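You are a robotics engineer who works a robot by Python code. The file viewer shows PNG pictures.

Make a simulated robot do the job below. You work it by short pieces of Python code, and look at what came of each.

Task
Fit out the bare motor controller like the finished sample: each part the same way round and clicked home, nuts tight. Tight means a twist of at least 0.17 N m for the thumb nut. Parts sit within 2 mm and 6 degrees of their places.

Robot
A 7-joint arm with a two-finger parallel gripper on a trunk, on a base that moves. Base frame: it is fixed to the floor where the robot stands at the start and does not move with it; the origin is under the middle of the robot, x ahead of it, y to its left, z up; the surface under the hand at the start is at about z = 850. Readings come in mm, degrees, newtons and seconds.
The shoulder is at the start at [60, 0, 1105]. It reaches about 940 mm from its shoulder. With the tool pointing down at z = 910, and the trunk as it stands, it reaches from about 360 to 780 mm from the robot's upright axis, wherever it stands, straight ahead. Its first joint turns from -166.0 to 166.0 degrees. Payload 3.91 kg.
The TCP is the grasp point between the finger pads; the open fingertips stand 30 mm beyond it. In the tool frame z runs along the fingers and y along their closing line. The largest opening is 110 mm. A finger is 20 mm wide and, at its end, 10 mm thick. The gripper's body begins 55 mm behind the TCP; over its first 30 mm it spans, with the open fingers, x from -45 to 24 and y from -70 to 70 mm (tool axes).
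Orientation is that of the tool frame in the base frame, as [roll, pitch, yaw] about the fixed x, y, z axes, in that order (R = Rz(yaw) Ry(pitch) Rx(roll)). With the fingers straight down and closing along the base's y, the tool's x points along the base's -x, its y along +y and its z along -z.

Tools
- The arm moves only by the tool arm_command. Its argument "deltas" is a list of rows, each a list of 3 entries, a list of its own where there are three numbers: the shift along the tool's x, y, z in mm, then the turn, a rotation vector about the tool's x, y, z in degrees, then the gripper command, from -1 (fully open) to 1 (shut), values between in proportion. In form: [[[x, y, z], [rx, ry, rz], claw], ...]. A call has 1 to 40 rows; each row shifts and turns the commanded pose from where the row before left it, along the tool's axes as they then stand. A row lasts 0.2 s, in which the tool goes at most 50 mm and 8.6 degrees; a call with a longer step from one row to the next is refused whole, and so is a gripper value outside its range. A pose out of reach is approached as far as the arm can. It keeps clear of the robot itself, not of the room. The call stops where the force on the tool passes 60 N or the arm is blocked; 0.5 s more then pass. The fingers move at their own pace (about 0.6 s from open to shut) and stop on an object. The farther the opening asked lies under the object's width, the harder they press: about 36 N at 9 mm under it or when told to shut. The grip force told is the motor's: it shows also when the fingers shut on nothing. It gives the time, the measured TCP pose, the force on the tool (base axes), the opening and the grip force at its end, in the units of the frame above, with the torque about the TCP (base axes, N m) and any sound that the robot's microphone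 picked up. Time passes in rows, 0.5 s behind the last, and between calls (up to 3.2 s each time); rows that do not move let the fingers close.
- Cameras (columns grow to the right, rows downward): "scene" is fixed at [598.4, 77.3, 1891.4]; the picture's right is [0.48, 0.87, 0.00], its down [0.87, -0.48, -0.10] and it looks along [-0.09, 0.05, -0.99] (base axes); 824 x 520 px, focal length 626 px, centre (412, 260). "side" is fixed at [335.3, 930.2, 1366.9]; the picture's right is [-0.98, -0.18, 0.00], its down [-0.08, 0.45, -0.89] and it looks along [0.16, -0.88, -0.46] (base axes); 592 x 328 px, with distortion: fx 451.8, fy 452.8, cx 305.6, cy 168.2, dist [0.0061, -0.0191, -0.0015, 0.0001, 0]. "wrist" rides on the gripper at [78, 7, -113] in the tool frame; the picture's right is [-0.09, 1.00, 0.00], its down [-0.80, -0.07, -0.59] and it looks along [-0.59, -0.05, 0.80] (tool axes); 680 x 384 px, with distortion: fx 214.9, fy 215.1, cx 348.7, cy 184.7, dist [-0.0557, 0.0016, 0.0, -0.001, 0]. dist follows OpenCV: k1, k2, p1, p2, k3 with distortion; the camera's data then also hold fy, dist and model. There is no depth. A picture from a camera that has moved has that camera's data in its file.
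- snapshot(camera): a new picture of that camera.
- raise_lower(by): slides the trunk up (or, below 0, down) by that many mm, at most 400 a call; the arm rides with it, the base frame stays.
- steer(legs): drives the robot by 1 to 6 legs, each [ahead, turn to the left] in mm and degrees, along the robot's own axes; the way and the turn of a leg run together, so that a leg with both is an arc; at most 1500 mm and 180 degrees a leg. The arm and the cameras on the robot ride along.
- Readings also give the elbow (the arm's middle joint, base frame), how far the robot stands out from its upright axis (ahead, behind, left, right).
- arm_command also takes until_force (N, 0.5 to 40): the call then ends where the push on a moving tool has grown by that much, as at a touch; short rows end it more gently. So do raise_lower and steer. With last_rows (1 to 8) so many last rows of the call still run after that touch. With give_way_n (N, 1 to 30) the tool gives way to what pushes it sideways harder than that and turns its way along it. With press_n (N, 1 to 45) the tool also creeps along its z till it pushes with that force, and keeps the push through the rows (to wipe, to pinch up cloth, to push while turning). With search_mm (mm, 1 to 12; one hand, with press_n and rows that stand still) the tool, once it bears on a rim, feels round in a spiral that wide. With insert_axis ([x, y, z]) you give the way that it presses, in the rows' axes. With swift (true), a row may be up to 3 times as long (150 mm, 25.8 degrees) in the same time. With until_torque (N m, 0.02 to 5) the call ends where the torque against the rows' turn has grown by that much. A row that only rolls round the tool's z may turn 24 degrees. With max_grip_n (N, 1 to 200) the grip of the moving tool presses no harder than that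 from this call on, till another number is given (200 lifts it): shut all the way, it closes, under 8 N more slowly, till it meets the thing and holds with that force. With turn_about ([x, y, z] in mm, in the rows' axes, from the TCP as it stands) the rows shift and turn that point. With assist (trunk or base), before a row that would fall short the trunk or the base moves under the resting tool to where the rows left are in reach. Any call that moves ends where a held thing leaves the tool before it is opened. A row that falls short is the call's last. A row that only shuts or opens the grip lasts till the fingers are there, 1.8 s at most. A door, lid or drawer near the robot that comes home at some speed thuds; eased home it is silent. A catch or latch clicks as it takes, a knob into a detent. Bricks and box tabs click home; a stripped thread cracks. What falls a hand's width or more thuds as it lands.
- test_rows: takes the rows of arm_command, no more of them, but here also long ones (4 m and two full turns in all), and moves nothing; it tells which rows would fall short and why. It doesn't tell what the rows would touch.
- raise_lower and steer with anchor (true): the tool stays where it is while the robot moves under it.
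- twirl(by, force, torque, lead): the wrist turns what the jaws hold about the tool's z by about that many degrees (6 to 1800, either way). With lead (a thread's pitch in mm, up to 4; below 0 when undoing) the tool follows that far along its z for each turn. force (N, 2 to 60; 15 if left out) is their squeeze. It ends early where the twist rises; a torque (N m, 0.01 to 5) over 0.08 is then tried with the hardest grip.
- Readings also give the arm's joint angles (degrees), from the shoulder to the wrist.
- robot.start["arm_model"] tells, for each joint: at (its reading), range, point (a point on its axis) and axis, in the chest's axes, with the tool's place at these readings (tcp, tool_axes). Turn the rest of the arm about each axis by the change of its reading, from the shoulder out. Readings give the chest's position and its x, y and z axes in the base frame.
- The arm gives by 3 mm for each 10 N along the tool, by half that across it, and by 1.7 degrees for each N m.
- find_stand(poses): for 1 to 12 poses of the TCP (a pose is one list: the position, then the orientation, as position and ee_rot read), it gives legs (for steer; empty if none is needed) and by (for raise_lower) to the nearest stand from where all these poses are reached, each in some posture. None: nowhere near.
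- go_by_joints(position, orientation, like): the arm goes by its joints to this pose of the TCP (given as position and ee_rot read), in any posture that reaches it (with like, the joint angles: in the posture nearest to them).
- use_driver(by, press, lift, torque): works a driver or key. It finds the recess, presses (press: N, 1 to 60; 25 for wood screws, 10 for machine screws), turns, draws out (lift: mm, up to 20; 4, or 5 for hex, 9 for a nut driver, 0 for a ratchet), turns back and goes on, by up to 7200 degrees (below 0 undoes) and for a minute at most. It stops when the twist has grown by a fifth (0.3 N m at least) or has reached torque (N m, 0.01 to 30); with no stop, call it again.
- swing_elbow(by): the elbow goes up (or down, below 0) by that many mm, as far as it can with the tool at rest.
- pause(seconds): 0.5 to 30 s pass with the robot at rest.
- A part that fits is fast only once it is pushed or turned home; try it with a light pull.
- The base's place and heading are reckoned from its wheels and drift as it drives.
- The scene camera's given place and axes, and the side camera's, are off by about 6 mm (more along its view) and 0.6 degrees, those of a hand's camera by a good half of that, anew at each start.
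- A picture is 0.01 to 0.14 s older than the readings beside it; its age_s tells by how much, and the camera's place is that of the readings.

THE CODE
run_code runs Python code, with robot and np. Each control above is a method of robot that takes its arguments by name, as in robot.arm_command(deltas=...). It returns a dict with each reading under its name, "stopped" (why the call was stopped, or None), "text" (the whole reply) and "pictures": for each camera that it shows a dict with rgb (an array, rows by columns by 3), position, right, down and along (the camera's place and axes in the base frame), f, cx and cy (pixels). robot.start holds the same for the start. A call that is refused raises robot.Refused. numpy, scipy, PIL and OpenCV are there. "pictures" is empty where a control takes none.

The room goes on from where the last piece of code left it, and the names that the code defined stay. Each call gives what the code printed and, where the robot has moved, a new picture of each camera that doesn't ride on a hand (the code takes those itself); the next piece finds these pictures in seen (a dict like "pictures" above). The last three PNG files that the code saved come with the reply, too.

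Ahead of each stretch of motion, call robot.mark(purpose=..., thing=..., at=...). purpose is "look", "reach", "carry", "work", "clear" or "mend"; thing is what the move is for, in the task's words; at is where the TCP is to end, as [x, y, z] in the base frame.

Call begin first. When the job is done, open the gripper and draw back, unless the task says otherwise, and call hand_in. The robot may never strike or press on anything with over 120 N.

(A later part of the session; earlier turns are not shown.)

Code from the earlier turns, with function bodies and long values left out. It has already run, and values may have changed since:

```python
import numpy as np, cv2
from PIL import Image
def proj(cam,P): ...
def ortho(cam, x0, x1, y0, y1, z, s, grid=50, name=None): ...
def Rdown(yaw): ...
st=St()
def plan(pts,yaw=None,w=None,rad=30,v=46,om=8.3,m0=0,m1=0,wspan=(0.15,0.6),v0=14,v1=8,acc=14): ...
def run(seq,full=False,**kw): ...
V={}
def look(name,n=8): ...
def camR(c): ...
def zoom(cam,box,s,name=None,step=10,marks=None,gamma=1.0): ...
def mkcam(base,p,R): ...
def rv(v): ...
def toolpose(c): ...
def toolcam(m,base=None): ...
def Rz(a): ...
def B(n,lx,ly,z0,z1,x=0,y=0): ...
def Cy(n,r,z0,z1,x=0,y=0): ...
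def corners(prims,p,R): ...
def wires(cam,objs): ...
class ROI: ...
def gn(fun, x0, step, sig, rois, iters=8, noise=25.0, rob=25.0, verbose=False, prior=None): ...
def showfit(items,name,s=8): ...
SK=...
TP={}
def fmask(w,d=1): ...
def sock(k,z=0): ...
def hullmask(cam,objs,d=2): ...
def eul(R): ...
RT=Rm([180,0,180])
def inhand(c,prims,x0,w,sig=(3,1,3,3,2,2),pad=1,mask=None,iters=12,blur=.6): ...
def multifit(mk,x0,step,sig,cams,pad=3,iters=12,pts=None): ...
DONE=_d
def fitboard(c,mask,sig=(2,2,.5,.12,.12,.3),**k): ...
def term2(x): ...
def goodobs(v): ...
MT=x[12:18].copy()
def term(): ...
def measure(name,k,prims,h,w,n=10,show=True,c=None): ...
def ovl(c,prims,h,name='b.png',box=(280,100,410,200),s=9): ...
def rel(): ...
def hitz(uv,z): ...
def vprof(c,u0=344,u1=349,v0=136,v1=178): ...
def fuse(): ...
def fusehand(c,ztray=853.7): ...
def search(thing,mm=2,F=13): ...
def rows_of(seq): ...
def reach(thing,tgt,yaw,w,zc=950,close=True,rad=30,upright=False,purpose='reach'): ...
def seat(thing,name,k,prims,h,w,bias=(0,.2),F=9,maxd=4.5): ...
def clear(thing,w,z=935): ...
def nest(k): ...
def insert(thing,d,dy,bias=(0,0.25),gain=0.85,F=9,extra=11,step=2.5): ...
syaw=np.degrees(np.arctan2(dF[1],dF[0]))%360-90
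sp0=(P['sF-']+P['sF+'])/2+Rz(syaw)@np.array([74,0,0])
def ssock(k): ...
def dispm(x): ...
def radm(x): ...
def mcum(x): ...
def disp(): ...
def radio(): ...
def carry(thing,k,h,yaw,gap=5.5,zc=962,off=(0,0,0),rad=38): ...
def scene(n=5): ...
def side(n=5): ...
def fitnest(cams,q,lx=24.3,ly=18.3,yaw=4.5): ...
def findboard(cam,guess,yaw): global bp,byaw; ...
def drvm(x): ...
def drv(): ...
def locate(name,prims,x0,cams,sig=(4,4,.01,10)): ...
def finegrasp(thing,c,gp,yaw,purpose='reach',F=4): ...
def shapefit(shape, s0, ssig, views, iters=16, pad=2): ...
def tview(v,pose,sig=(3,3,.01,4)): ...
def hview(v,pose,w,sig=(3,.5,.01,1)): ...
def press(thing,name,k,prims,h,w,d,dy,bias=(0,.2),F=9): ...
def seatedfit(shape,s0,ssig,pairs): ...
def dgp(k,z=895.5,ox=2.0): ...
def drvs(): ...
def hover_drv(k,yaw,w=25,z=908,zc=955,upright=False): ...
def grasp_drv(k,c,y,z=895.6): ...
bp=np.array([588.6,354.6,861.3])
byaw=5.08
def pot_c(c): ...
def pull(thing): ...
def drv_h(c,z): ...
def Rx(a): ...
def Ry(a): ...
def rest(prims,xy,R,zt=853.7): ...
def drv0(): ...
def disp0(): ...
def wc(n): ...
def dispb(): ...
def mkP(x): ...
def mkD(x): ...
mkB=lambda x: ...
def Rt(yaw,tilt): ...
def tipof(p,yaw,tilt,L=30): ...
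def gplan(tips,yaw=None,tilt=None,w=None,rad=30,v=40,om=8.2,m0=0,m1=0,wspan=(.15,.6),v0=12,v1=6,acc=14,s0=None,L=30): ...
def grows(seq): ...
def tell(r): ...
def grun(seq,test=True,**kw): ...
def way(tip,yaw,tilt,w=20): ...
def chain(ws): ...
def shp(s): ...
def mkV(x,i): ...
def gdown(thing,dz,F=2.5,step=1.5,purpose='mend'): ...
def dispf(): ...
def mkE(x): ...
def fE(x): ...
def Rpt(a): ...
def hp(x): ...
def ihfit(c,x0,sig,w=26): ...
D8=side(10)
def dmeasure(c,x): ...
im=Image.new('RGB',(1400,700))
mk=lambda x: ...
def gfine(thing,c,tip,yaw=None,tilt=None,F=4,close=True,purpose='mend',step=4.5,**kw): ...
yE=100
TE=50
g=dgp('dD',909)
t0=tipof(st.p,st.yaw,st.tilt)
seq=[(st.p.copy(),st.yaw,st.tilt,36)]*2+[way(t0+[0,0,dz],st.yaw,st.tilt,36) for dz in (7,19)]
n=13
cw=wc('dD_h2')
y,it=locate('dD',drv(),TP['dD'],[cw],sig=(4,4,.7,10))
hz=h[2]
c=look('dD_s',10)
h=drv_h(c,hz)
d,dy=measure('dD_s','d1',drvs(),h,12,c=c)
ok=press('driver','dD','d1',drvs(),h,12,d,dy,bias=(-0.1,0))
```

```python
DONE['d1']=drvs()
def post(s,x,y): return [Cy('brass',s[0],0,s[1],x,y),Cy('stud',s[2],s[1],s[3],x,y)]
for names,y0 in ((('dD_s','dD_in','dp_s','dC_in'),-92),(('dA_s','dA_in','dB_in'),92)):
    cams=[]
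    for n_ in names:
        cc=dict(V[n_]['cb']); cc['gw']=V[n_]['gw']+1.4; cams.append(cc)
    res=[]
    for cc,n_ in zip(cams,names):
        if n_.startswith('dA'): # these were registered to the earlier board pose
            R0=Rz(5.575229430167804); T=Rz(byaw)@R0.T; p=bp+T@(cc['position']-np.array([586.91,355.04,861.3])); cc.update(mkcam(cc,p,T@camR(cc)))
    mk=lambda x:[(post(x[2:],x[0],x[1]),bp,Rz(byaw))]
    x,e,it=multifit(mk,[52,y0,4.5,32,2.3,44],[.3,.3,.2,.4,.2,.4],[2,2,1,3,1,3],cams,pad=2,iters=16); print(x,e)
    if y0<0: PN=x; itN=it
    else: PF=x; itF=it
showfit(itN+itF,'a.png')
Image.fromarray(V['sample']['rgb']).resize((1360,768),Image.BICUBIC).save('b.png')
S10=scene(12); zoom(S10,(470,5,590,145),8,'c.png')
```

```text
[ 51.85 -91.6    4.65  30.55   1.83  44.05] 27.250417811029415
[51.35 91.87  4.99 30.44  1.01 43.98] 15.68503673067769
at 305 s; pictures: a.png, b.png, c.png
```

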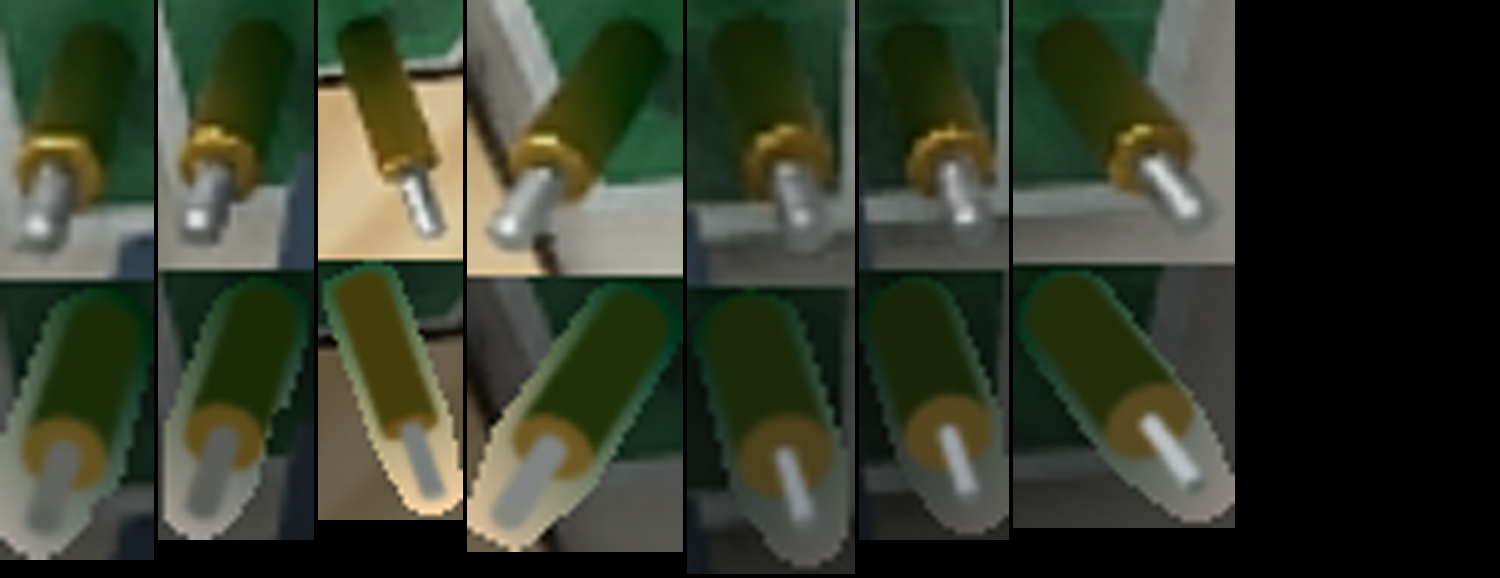

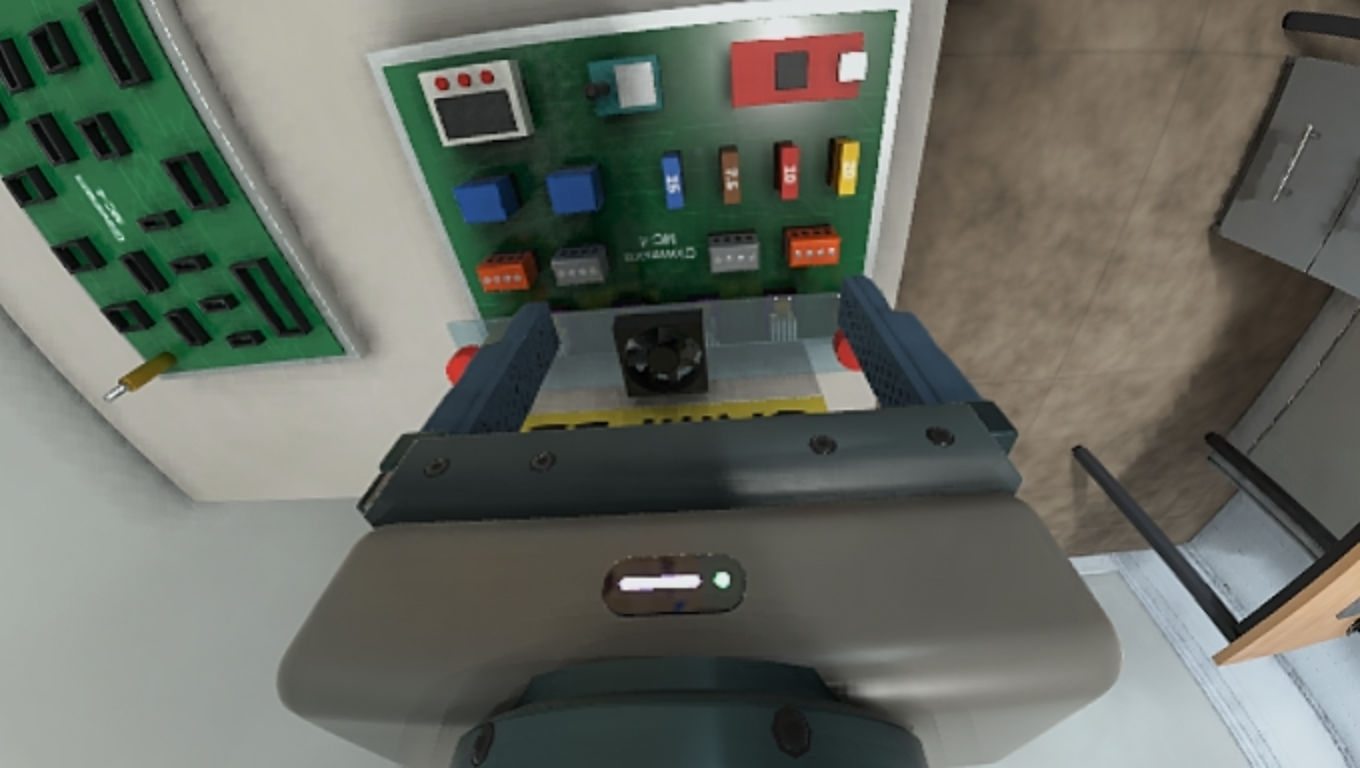

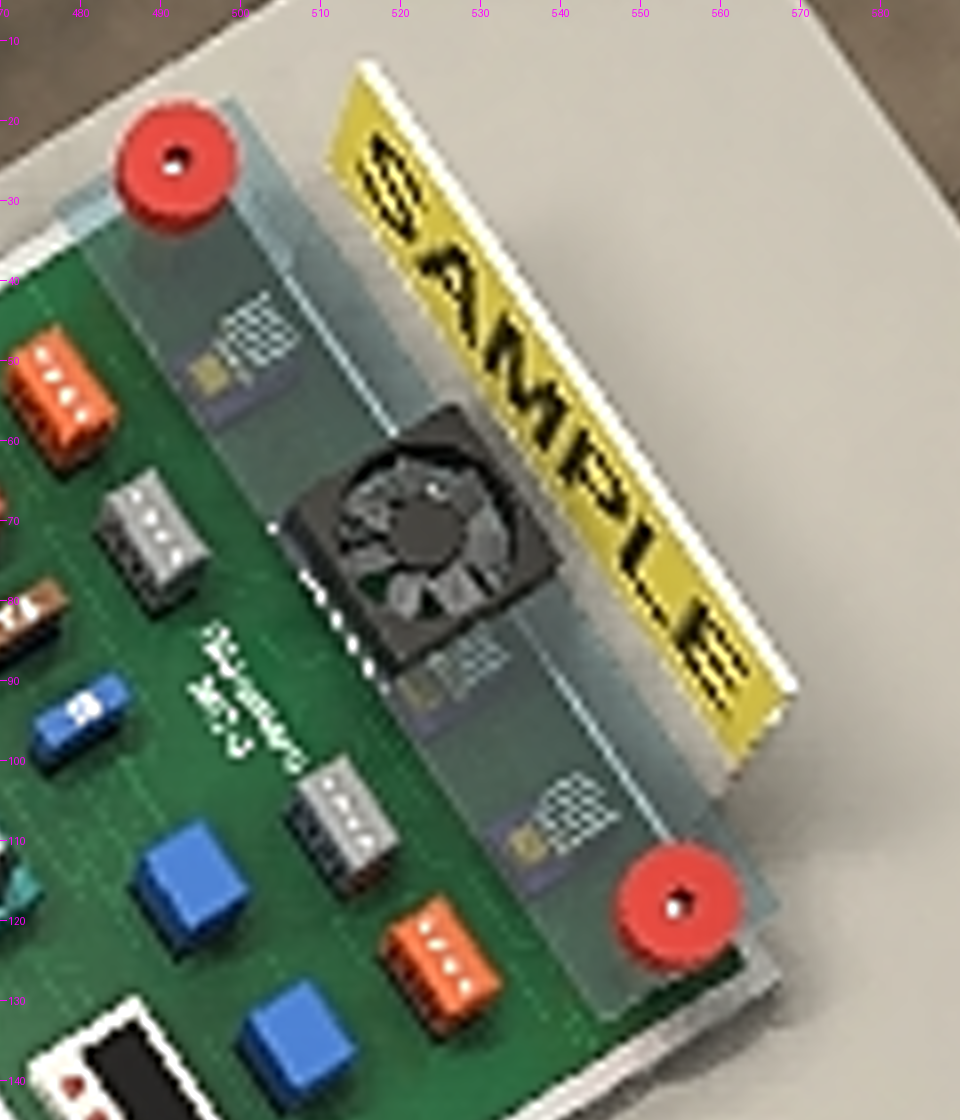

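```python
print(sp0,syaw); P=ssock('d3',12) if callable(ssock) else None; print(P)
cand=[]
for n_ in V:
    try: cam=wc(n_)
    except Exception: continue
    q=(P-cam['position'])@camR(cam)
    if q[2]<20 or np.abs(q[:2]/q[2]).max()>1.9: continue
    u,v=proj(cam,P)
    if 10<u<670 and 5<v<380 and fmask(V[n_]['gw'],2)[int(v),int(u)]: cand.append((np.linalg.norm(q),n_,u,v))
cand.sort(); print([(round(a),b) for a,b,_,_ in cand])
im=Image.new('RGB',(1500,1000))
use=[x for x in cand if not x[1].endswith(('_in','_in2','_rim','_in3'))][:6]
for j,(dd,n_,u,v) in enumerate(use): im.paste(zoom(wc(n_),(u-35,v-35,u+35,v+35),7,gamma=.7,marks=[[u,v]]),(500*(j%3),500*(j//3)))
im.save('a.png'); print([x[1] for x in use])
im=Image.new('RGB',(1400,1000))
im.paste(Image.fromarray(V['dp_g2']['rgb'][0:190,150:500]).resize((1050,570),Image.BICUBIC),(0,0))
im.paste(Image.fromarray(V['dD_h']['rgb'][110:200,300:560]).resize((1170,405),Image.BICUBIC),(0,580)); im.save('b.png')
```

```text
[344.04 387.39 860.7 ] 93.45943729251258
Traceback (most recent call last):
  File "code124", line 2, in <module>
    print(sp0,syaw); P=ssock('d3',12) if callable(ssock) else None; print(P)
                       ~~~~~^^^^^^^^^
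TypeError: ssock() takes 1 positional argument but 2 were given
at 305 s; pictures: none, as the robot has not moved
```

```python
P=sp0+Rz(syaw)@np.array([52,20,12]); print(P,ssock('d3'))
cand=[]
for n_ in V:
    try: cam=wc(n_)
    except Exception: continue
    q=(P-cam['position'])@camR(cam)
    if q[2]<20 or np.abs(q[:2]/q[2]).max()>1.9: continue
    u,v=proj(cam,P)
    if 10<u<670 and 5<v<380 and fmask(V[n_]['gw'],2)[int(v),int(u)]: cand.append((np.linalg.norm(q),n_,u,v))
cand.sort(); print([(round(a),b) for a,b,_,_ in cand])
im=Image.new('RGB',(1500,1000))
use=[x for x in cand if not x[1].endswith(('_in','_in2','_rim','_in3'))][:6]
for j,(dd,n_,u,v) in enumerate(use): im.paste(zoom(wc(n_),(u-35,v-35,u+35,v+35),7,gamma=.7,marks=[[u,v]]),(500*(j%3),500*(j//3)))
im.save('a.png'); print([x[1] for x in use])
im=Image.new('RGB',(1400,1000))
im.paste(Image.fromarray(V['dp_g2']['rgb'][0:190,150:500]).resize((1050,570),Image.BICUBIC),(0,0))
im.paste(Image.fromarray(V['dD_h']['rgb'][110:200,300:560]).resize((1170,405),Image.BICUBIC),(0,580)); im.save('b.png')
```

```text
[320.94 438.09 872.7 ] [320.94 438.09 860.7 ]
[(227, 'sample'), (254, 'mcu_in'), (259, 'mcu_rim'), (264, 'mcu_s'), (291, 'oA_h2'), (308, 'radio_in'), (311, 'radio_rim'), (314, 'radio_s'), (361, 'gA_in'), (368, 'gA_s'), (395, 'gB_g2'), (397, 'gB_in'), (397, 'gB_in2'), (399, 'gB_s2'), (401, 'gB_s'), (592, 'disp_s'), (592, 'mis'), (607, 'start')]
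['sample', 'mcu_s', 'oA_h2', 'radio_s', 'gA_s', 'gB_g2']
at 305 s; pictures: a.png, b.png
```

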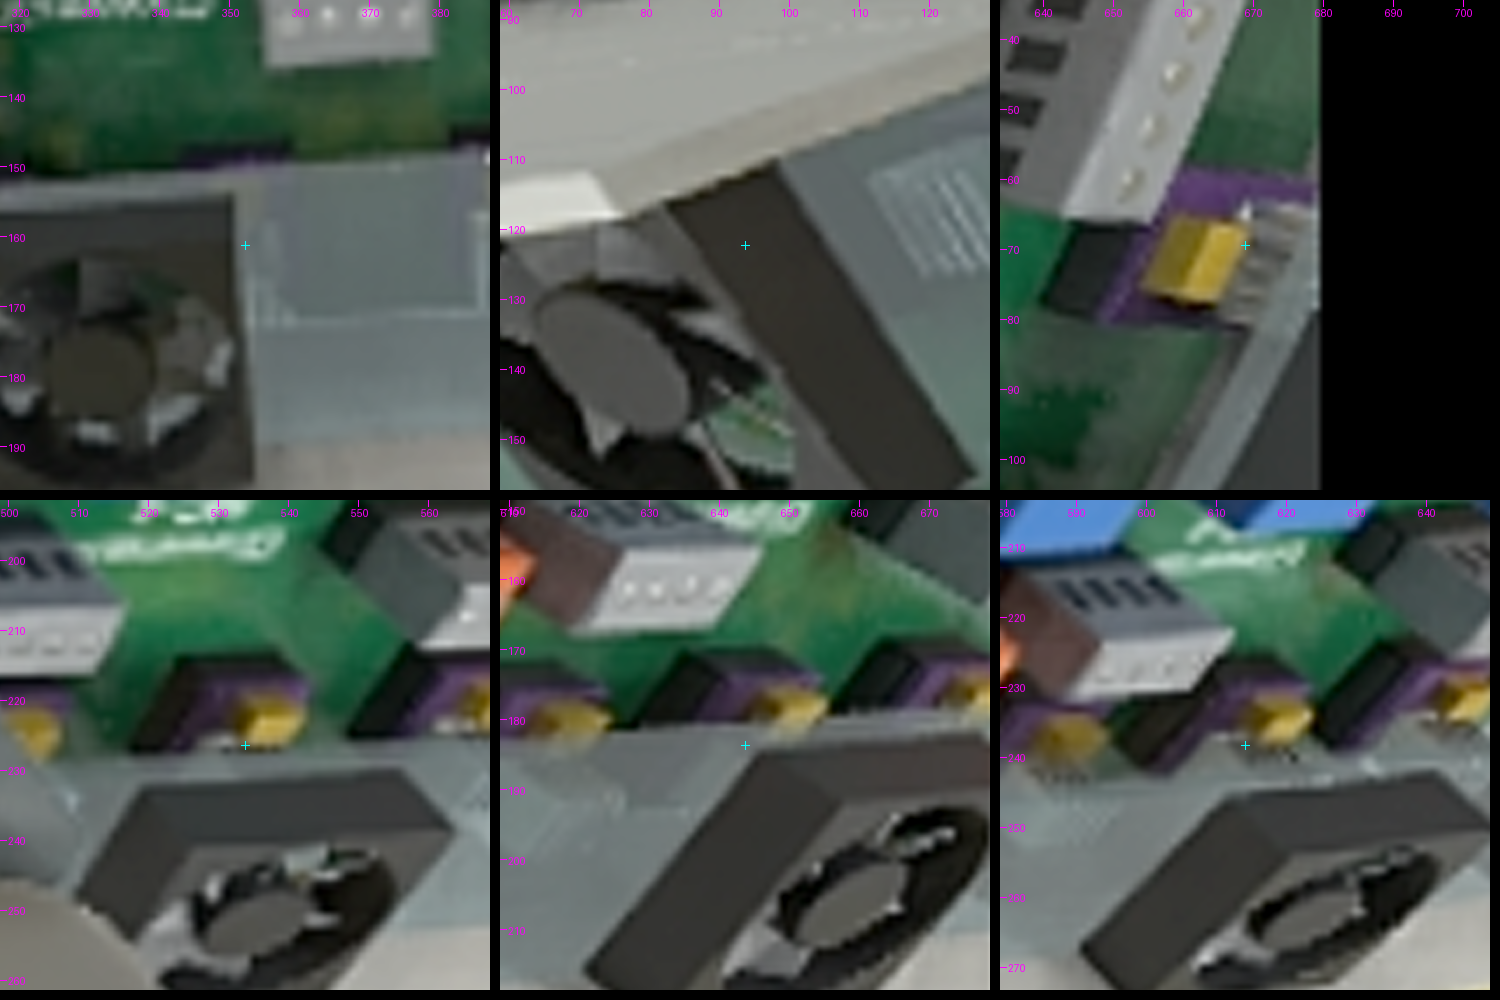

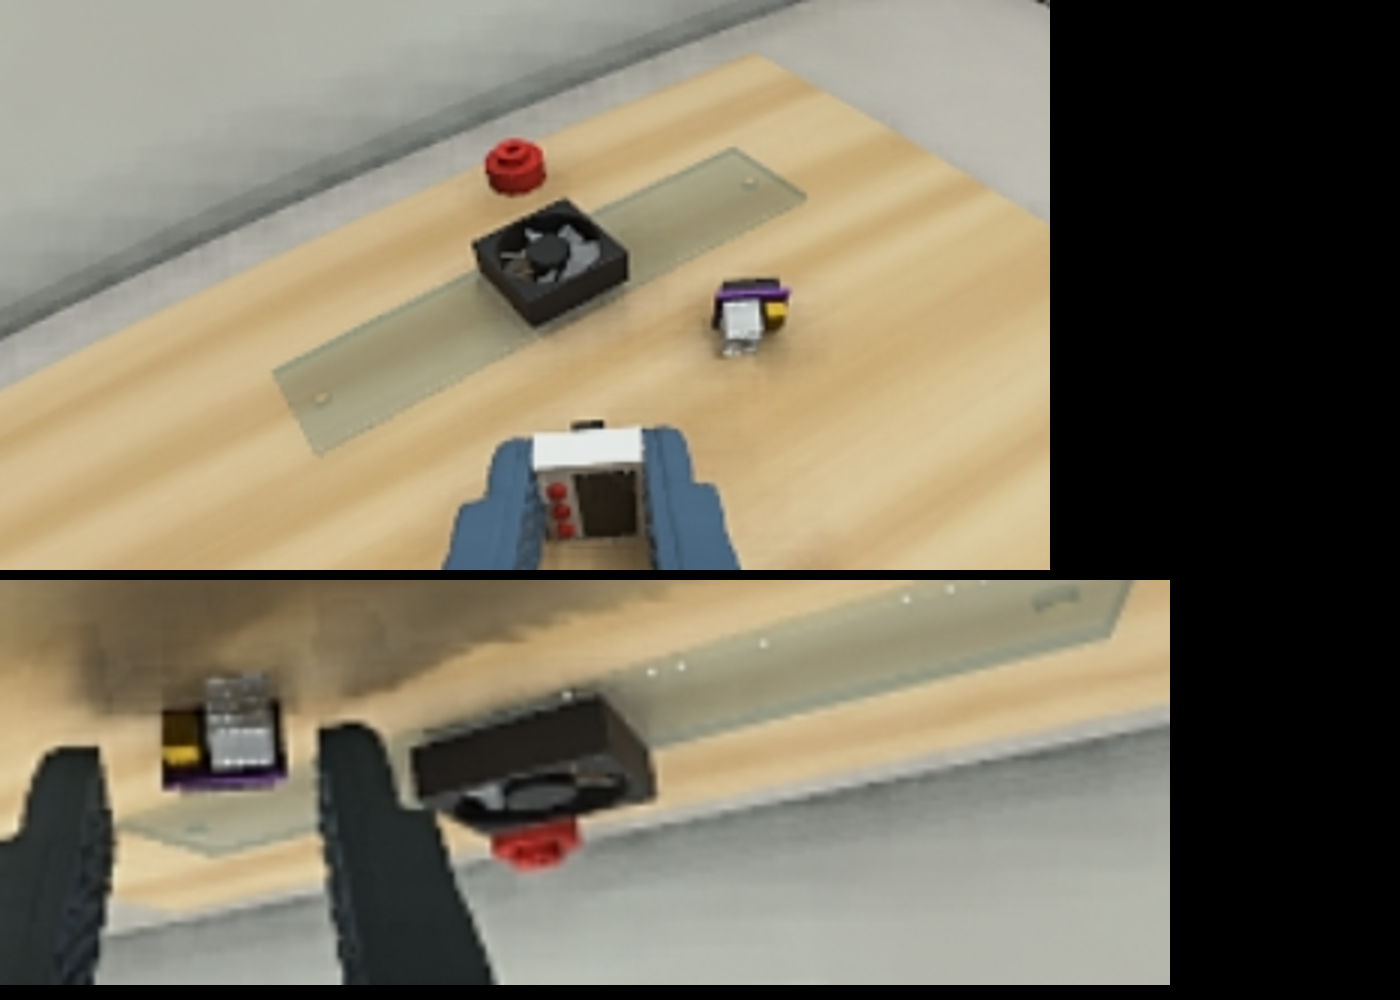

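```python
def vfit(shape,s0,ssig,views,pose0,psig,iters=14,pad=3,R0=np.eye(3),sstep=.4):
    # shared shape and yaw, a position of its own for each view
    n=len(s0); k=len(views); mk=lambda x,i:[(shape(x[:n]),x[n+1+3*i:n+4+3*i],Rz(x[n])@R0)]
    x0=np.r_[s0,pose0[3],np.tile(pose0[:3],k)]
    rr=[ROI(v,corners(*mk(x0,i)[0]),pad=pad,mask=fmask(v['gw']+1.5,2) if 'gw' in v else None) for i,v in enumerate(views)]; cache={}
    def f(x):
        out=[]
        for i,a in enumerate(rr):
            key=(i,x[:n+1].tobytes(),x[n+1+3*i:n+4+3*i].tobytes(),a.wt.sum())
            if key not in cache: cache[key]=(a.res(views[i],mk(x,i)),a.last)
            out.append(cache[key][0]); a.last=cache[key][1]
        return out
    x,sd,e=gn(f,x0,np.r_[[sstep]*n,.5,[.4]*(3*k)],np.r_[ssig,psig[3],np.tile(psig[:3],k)],rr,noise=12,iters=iters)
    return x[:n],x[n],x[n+1:].reshape(-1,3),e,[(a,views[i],mk(x,i)) for i,a in enumerate(rr)]
def nutup(s): return [Cy('disc',s[0],0,s[1]),Cy('boss',s[2],s[1],s[1]+s[3]),Cy('hole',s[4],s[1],s[1]+s[3]+.05)]
s,_,P_,e,itN=vfit(nutup,[12,9,6.5,3,3],[1,2,2,2,1],[S10,wc('dp_g2'),wc('dp_h2'),wc('dp_h'),D8],[778,-30,854.5,0],[2,2,.7,.01]); print(s,P_,e)
def nutdn(s): return [Cy('disc',s[0],s[3],s[1]+s[3]),Cy('boss',s[2],0,s[3]),Cy('hole',s[4],s[1],s[1]+s[3]+.05)]
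s2,_,P2,e,itA=vfit(nutdn,[12,9,6.5,3,2.3],[1,2,2,2,1],[S10,wc('dA_h'),wc('dA_g'),wc('dD_e1'),D8],[593,201,854.5,0],[2,2,.7,.01]); print(s2,P2,e)
def fanm(s): return [B('fan',s[0],s[0],s[1],s[1]+s[2]),Cy('bl',s[3],s[1],s[1]+s[2]+.05),Cy('hub',s[4],s[1],s[1]+s[2]+.1)]
s3,yw,P3,e,itF=vfit(fanm,[40,2,12,17.5,7],[1,1,2,1,1],[S10,wc('dp_g2'),wc('dp_h2'),wc('dp_h'),D8],[712.5,-14.5,854.5,5.5],[2,2,.7,2]); print(s3,yw,P3,e)
showfit(itN+itA+itF,'a.png')
ortho(S10,680,750,-125,100,856.5,6,grid=10,name='b.png')
```

```text
[11.91  8.48 10.14  1.68  2.66] [[779.74 -30.31 852.84]
 [781.5  -29.91 856.07]
 [782.6  -30.28 855.87]
 [780.75 -29.87 855.51]
 [780.35 -30.32 853.83]] 13.098034173730435
[11.84  8.3  10.3   6.38  2.64] [[592.47 201.27 853.26]
 [593.24 202.15 855.4 ]
 [594.77 201.31 854.84]
 [592.8  201.73 854.  ]
 [587.42 204.09 850.05]] 11.569965701518731
[39.6   2.82 12.35 17.63  8.78] 5.620382870445764 [[712.9  -14.65 853.68]
 [714.71 -14.54 855.45]
 [716.34 -15.2  854.63]
 [714.96 -14.43 854.24]
 [709.5  -13.59 854.89]] 26.65774295045636
at 305 s; pictures: a.png, b.png
```

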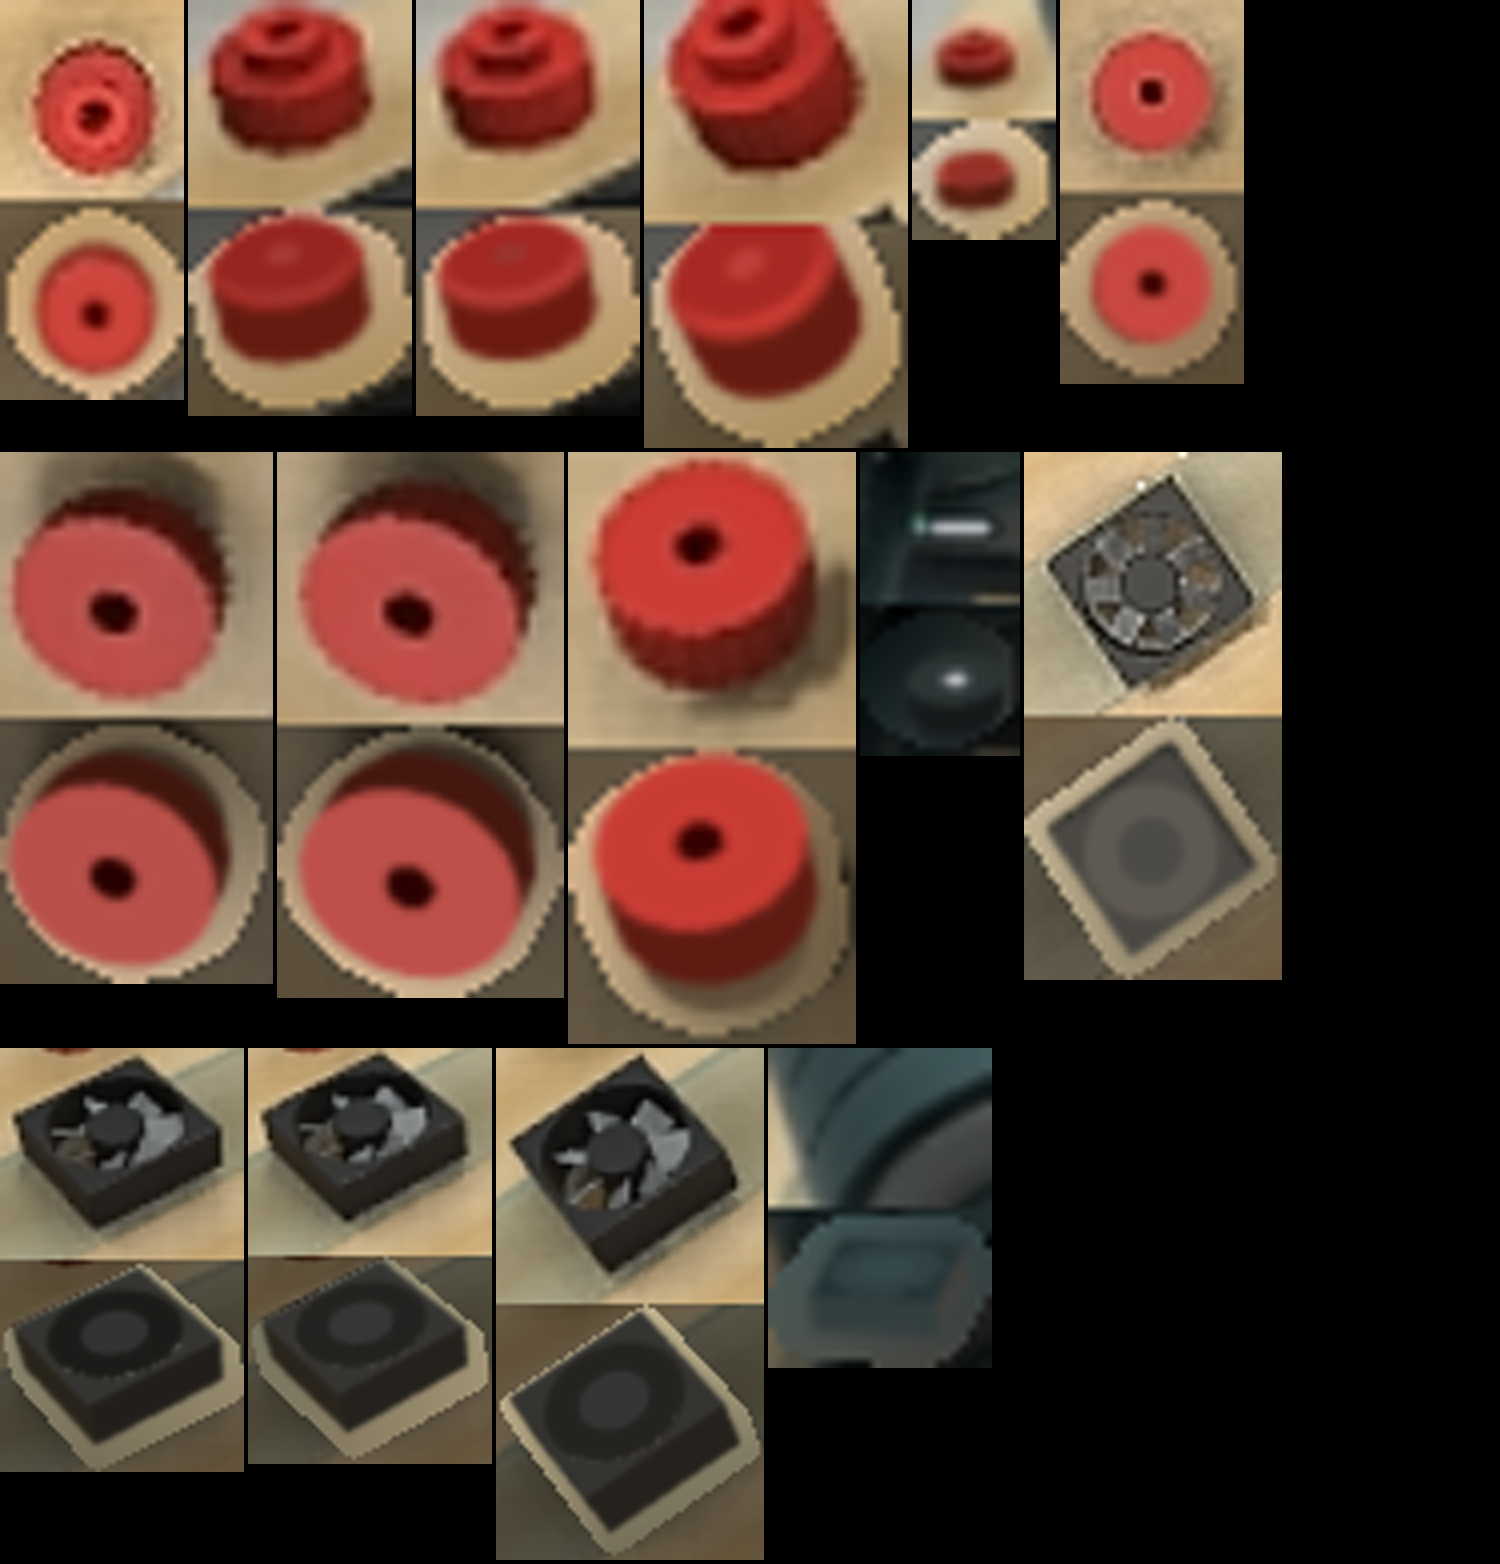

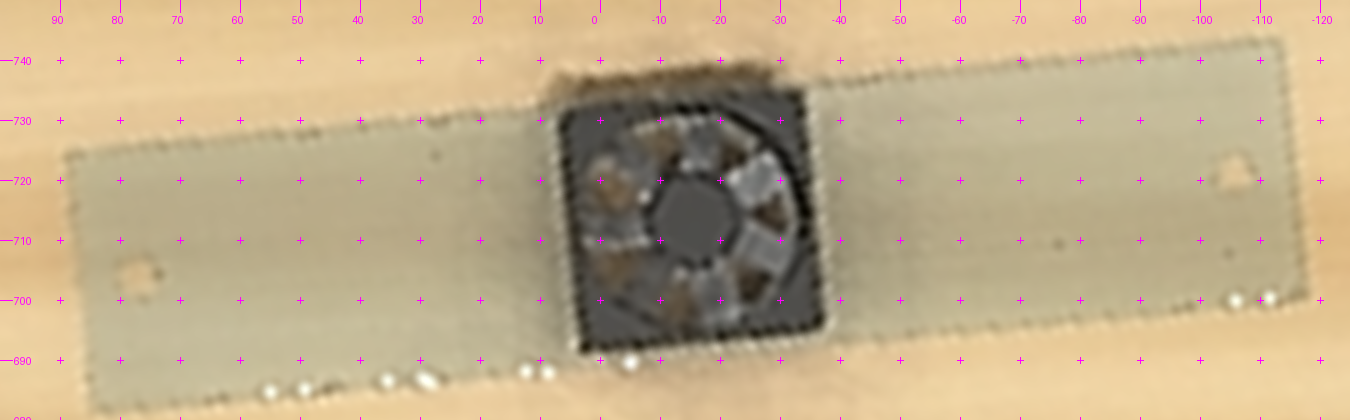

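```python
clear('driver',18,945)
gF=np.array([713.2,-14.5,889.8])
reach('fan plate',gF+[0,0,14],185.5,54,zc=950,close=False)
c=look('fan_h',10); cw=wc('fan_h')
def fanp(): return [B('fan',40,40,3,15),Cy('bl',17.7,3,15.05),Cy('hub',8.3,3,15.1)]
y,it=locate('fan',fanp(),[713.2,-14.5,854.5,5.5],[cw],sig=(4,4,1,3))
pl=[B('plate',44,204,0,3),Cy('h1',3.2,0,3.05,0,92),Cy('h2',3.2,0,3.05,0,-92)]
zoom(c,(190,90,500,220),4.8,'a.png',marks=wires(cw,[(fanp()[:1]+pl,y[:3],Rz(y[3]))])); zoom(c,(190,90,500,220),4.8,'b.png')
print(toolpose(c)[0],eul(toolpose(c)[1]))
```

```text
t=307.1 pos=[647.2, 300.1, 943.7] rot=[-180.0, 0.2, -175.0] F=[-0.3, 0.5, 0.1] M=[0.02, -0.01, -0.02] w=17.8 gf=0.0 stopped=None
   > joints allow a turn about the tool's z of: [170.0, -220.0]
t=309.8 pos=[714.1, -14.3, 908.8] rot=[179.9, 0.6, -174.4] F=[-0.2, 0.3, 0.4] M=[-0.03, -0.01, 0.0] w=53.9 gf=0.2 stopped=None
   > joints allow a turn about the tool's z of: [200.0, -190.0]
fan [713.55 -14.33 853.68   5.51] 17.6
[714.1  -14.51 907.39] [ 179.99    0.57 -174.37]
at 310 s; pictures: scene, side, a.png, b.png
```

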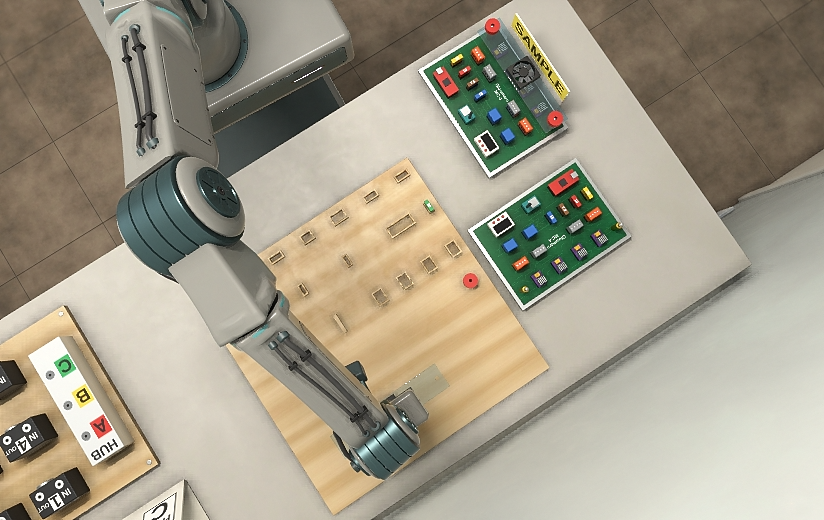

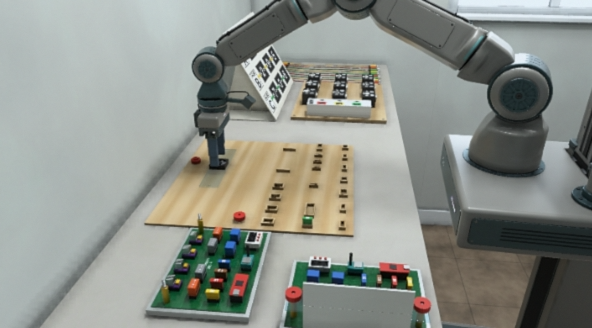

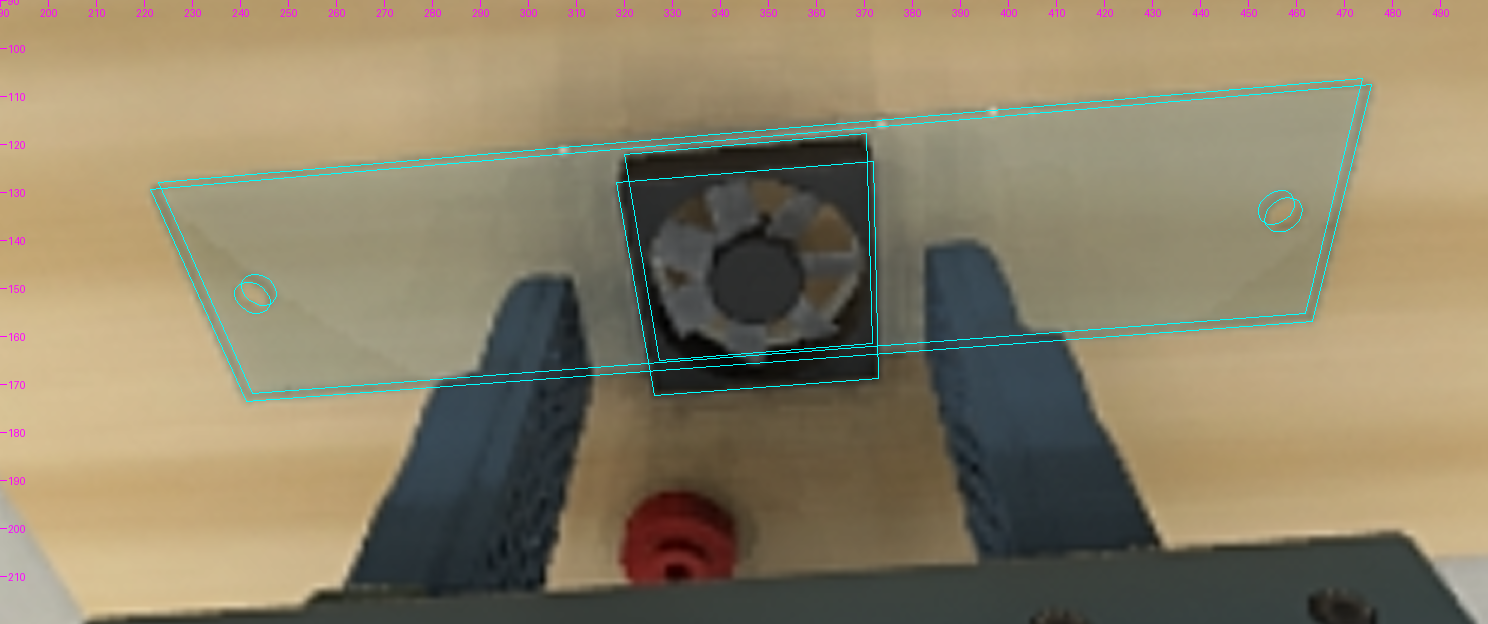

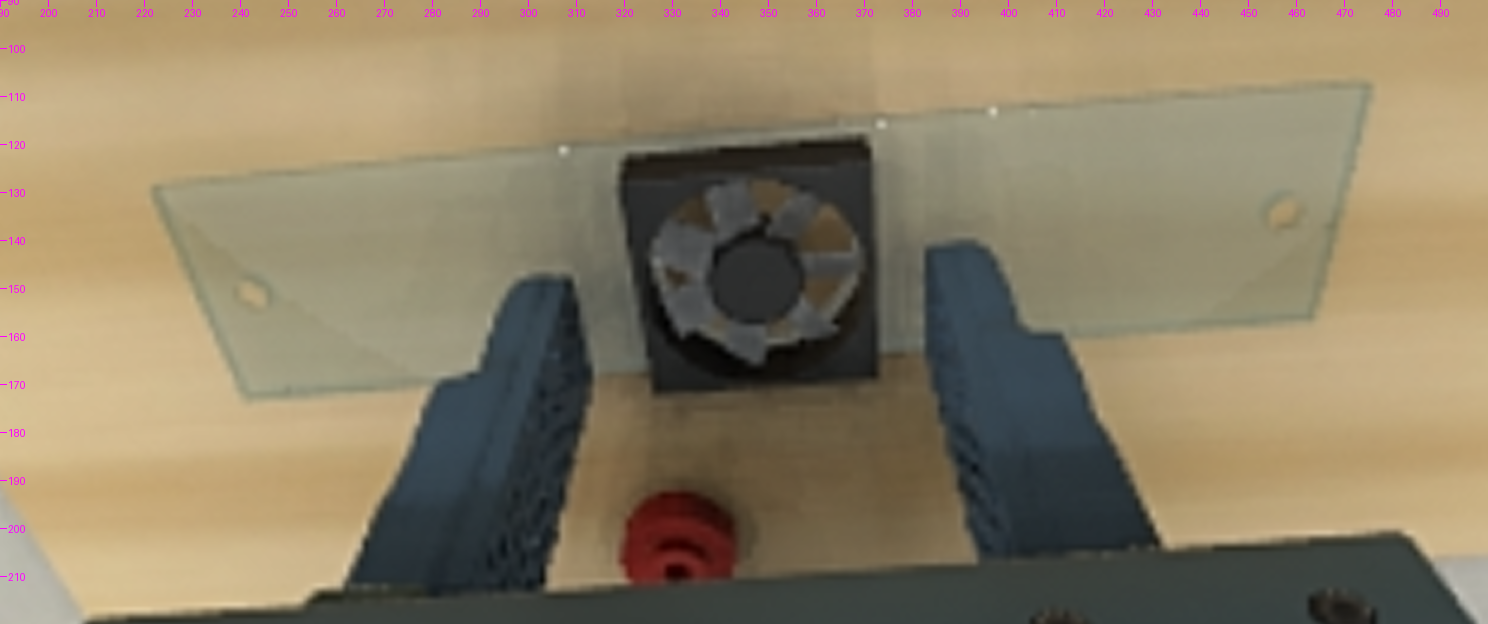

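```python
r=finegrasp('fan plate',c,[713.55,-14.33,889.3],y[3]+180)
c=look('fan_g',12)
def platem(): return [B('plate',44,204,0,3),B('fan',40,40,3,15),Cy('bl',17.7,3,15.05),Cy('hub',8.3,3,15.1),Cy('h1',2.8,1.4,3.05,0,92),Cy('h2',2.8,1.4,3.05,0,-92)]
p_,R_=toolpose(c)
h,e,it=inhand(c,platem(),[0,0,p_[2]-853.7,0,0,0],40,sig=(2,1,1.5,1,1,1),pad=2); print(h,e)
zoom(c,(190,90,500,220),4.8,'a.png',marks=wires(toolcam(MT),[(platem()[:2]+pl[1:],np.array(h[:3]),RT@Rz(h[3])@rv([h[4],h[5],0]))])); zoom(c,(190,90,500,220),4.8,'b.png')
```

```text
t=312.0 pos=[711.8, -13.8, 889.5] rot=[-180.0, 0.6, -174.9] F=[-0.5, 0.0, 3.5] M=[0.1, 0.02, 0.06] w=38.6 gf=36.2 stopped=None
   > joints allow a turn about the tool's z of: [200.0, -200.0]
[-0.74 -0.2  34.66  0.09  0.16 -1.48] 14.086160942607549
at 312 s; pictures: scene, side, a.png, b.png
```

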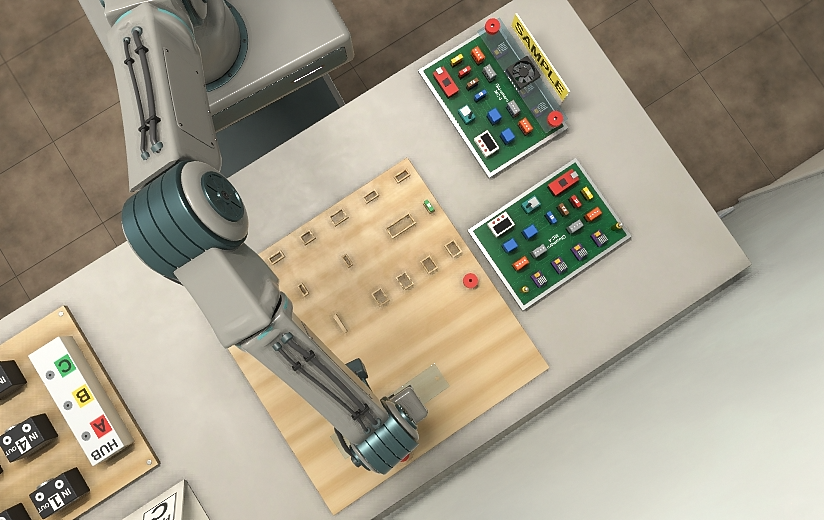

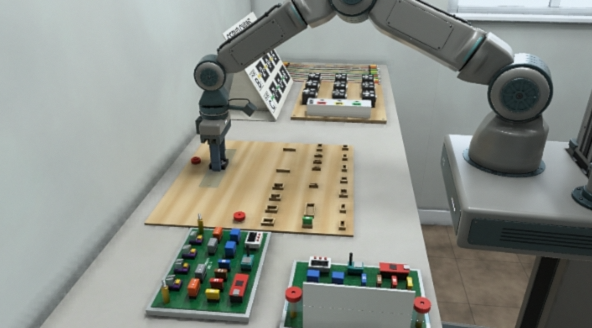

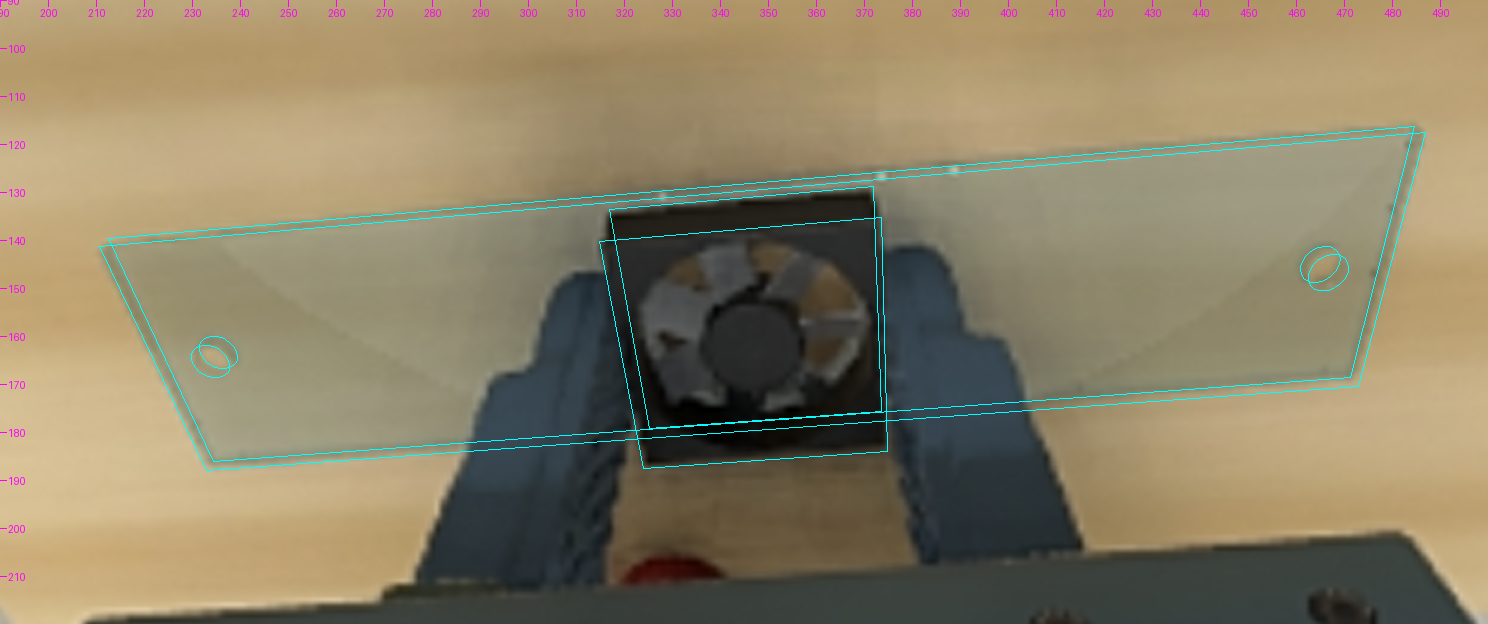

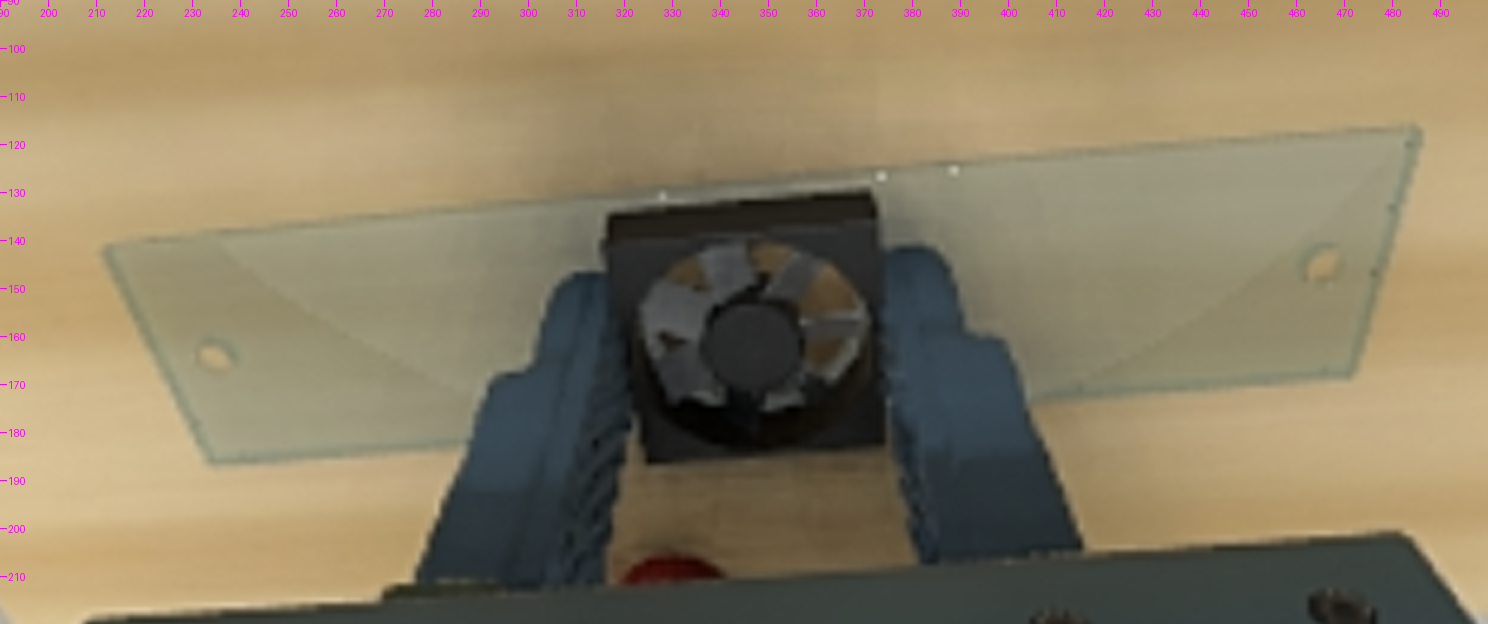

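```python
def holec(c,uv,r=7):
    u0,v0=int(round(uv[0])),int(round(uv[1])); im=c['rgb'][v0-r:v0+r+1,u0-r:u0+r+1].astype(float); s=im[...,0]-im[...,2]; s=s-np.median(s); s=np.clip(s/np.percentile(s,95)-.25,0,.6)
    vv,uu=np.mgrid[v0-r:v0+r+1,u0-r:u0+r+1]; s*=np.hypot(uu-uv[0],vv-uv[1])<5; return np.array([(s*uu).sum(),(s*vv).sum()])/s.sum()
HU=[holec(c,(234.6,164)),holec(c,(465.3,144.8))]; print(HU)
for z in (32,33,34,35): a,b=hitz(HU[0],z),hitz(HU[1],z); print(z,a,b,np.linalg.norm(a-b))
SK['fan']=(52,0,10,10); hF=np.array([-0.7,-0.2,34.7,0,0,0])
tF=sock('fan',44+4.5)-Rdown(byaw+180)@hF[:3]; del SK['fan']
seq=plan([[st.p[0],st.p[1],966],[tF[0],tF[1],966],tF],byaw+180,rad=32,v=40,v0=7,v1=4,m0=25,m1=20)
print(robot.test_rows(deltas=rows_of(seq))['text'])
robot.mark(purpose='carry',thing='fan plate',at=[float(tF[0]),float(tF[1]),float(tF[2]-18)])
r=run(seq)
c=look('fan_s',12)
def pmask(c): return fmask(40,2)&hullmask(toolcam(MT,c),[(platem()[:2],hF[:3],RT)],3)
cb,obs,res=fitboard(c,pmask(c)); print(list(obs))
posts=[(post([4.7,30.5,2.2,44],52,yy),bp,Rz(byaw)) for yy in (-92,92)]
im=Image.new('RGB',(1500,750))
for j,uv in enumerate(HU): im.paste(zoom(c,(uv[0]-25,uv[1]-32,uv[0]+25,uv[1]+18),15,marks=[[uv]]+wires(cb,posts)[1::2]),(750*j,0))
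im.save('a.png'); zoom(c,(190,20,500,220),4.8,'b.png')
```

```text
[array([234.46, 164.77]), array([465.67, 145.41])]
32 [ -0.4 -91.6  32. ] [ 0.43 91.03 32.  ] 182.634265990547
33 [ -0.95 -92.28  33.  ] [-0.11 91.59 33.  ] 183.87531538368322
34 [ -1.49 -92.96  34.  ] [-0.65 92.15 34.  ] 185.11636477681938
35 [ -2.04 -93.64  35.  ] [-1.19 92.72 35.  ] 186.35741416995555
every row is in reach
t=315.4 pos=[639.6, 361.6, 946.1] rot=[-179.9, 0.5, -174.9] F=[0.1, -0.1, -0.4] M=[-0.01, -0.02, -0.03] w=38.6 gf=36.3 stopped=None
   > joints allow a turn about the tool's z of: [150.0, -220.0]
board: n 10 rms px 0.33 max 0.71 tool [639.54 360.77 944.93] [-179.92    0.52 -174.44] | readings [639.73 361.6  945.39] [-179.91    0.49 -174.84] | cmd (array([639.68, 359.34, 944.5 ]), 185.08)
['rel1', 'rel2', 'f15', 'f75', 'f10', 'f20', 'to1', 'tg1', 'tg2', 'to2']
at 315 s; pictures: scene, side, a.png, b.png
```

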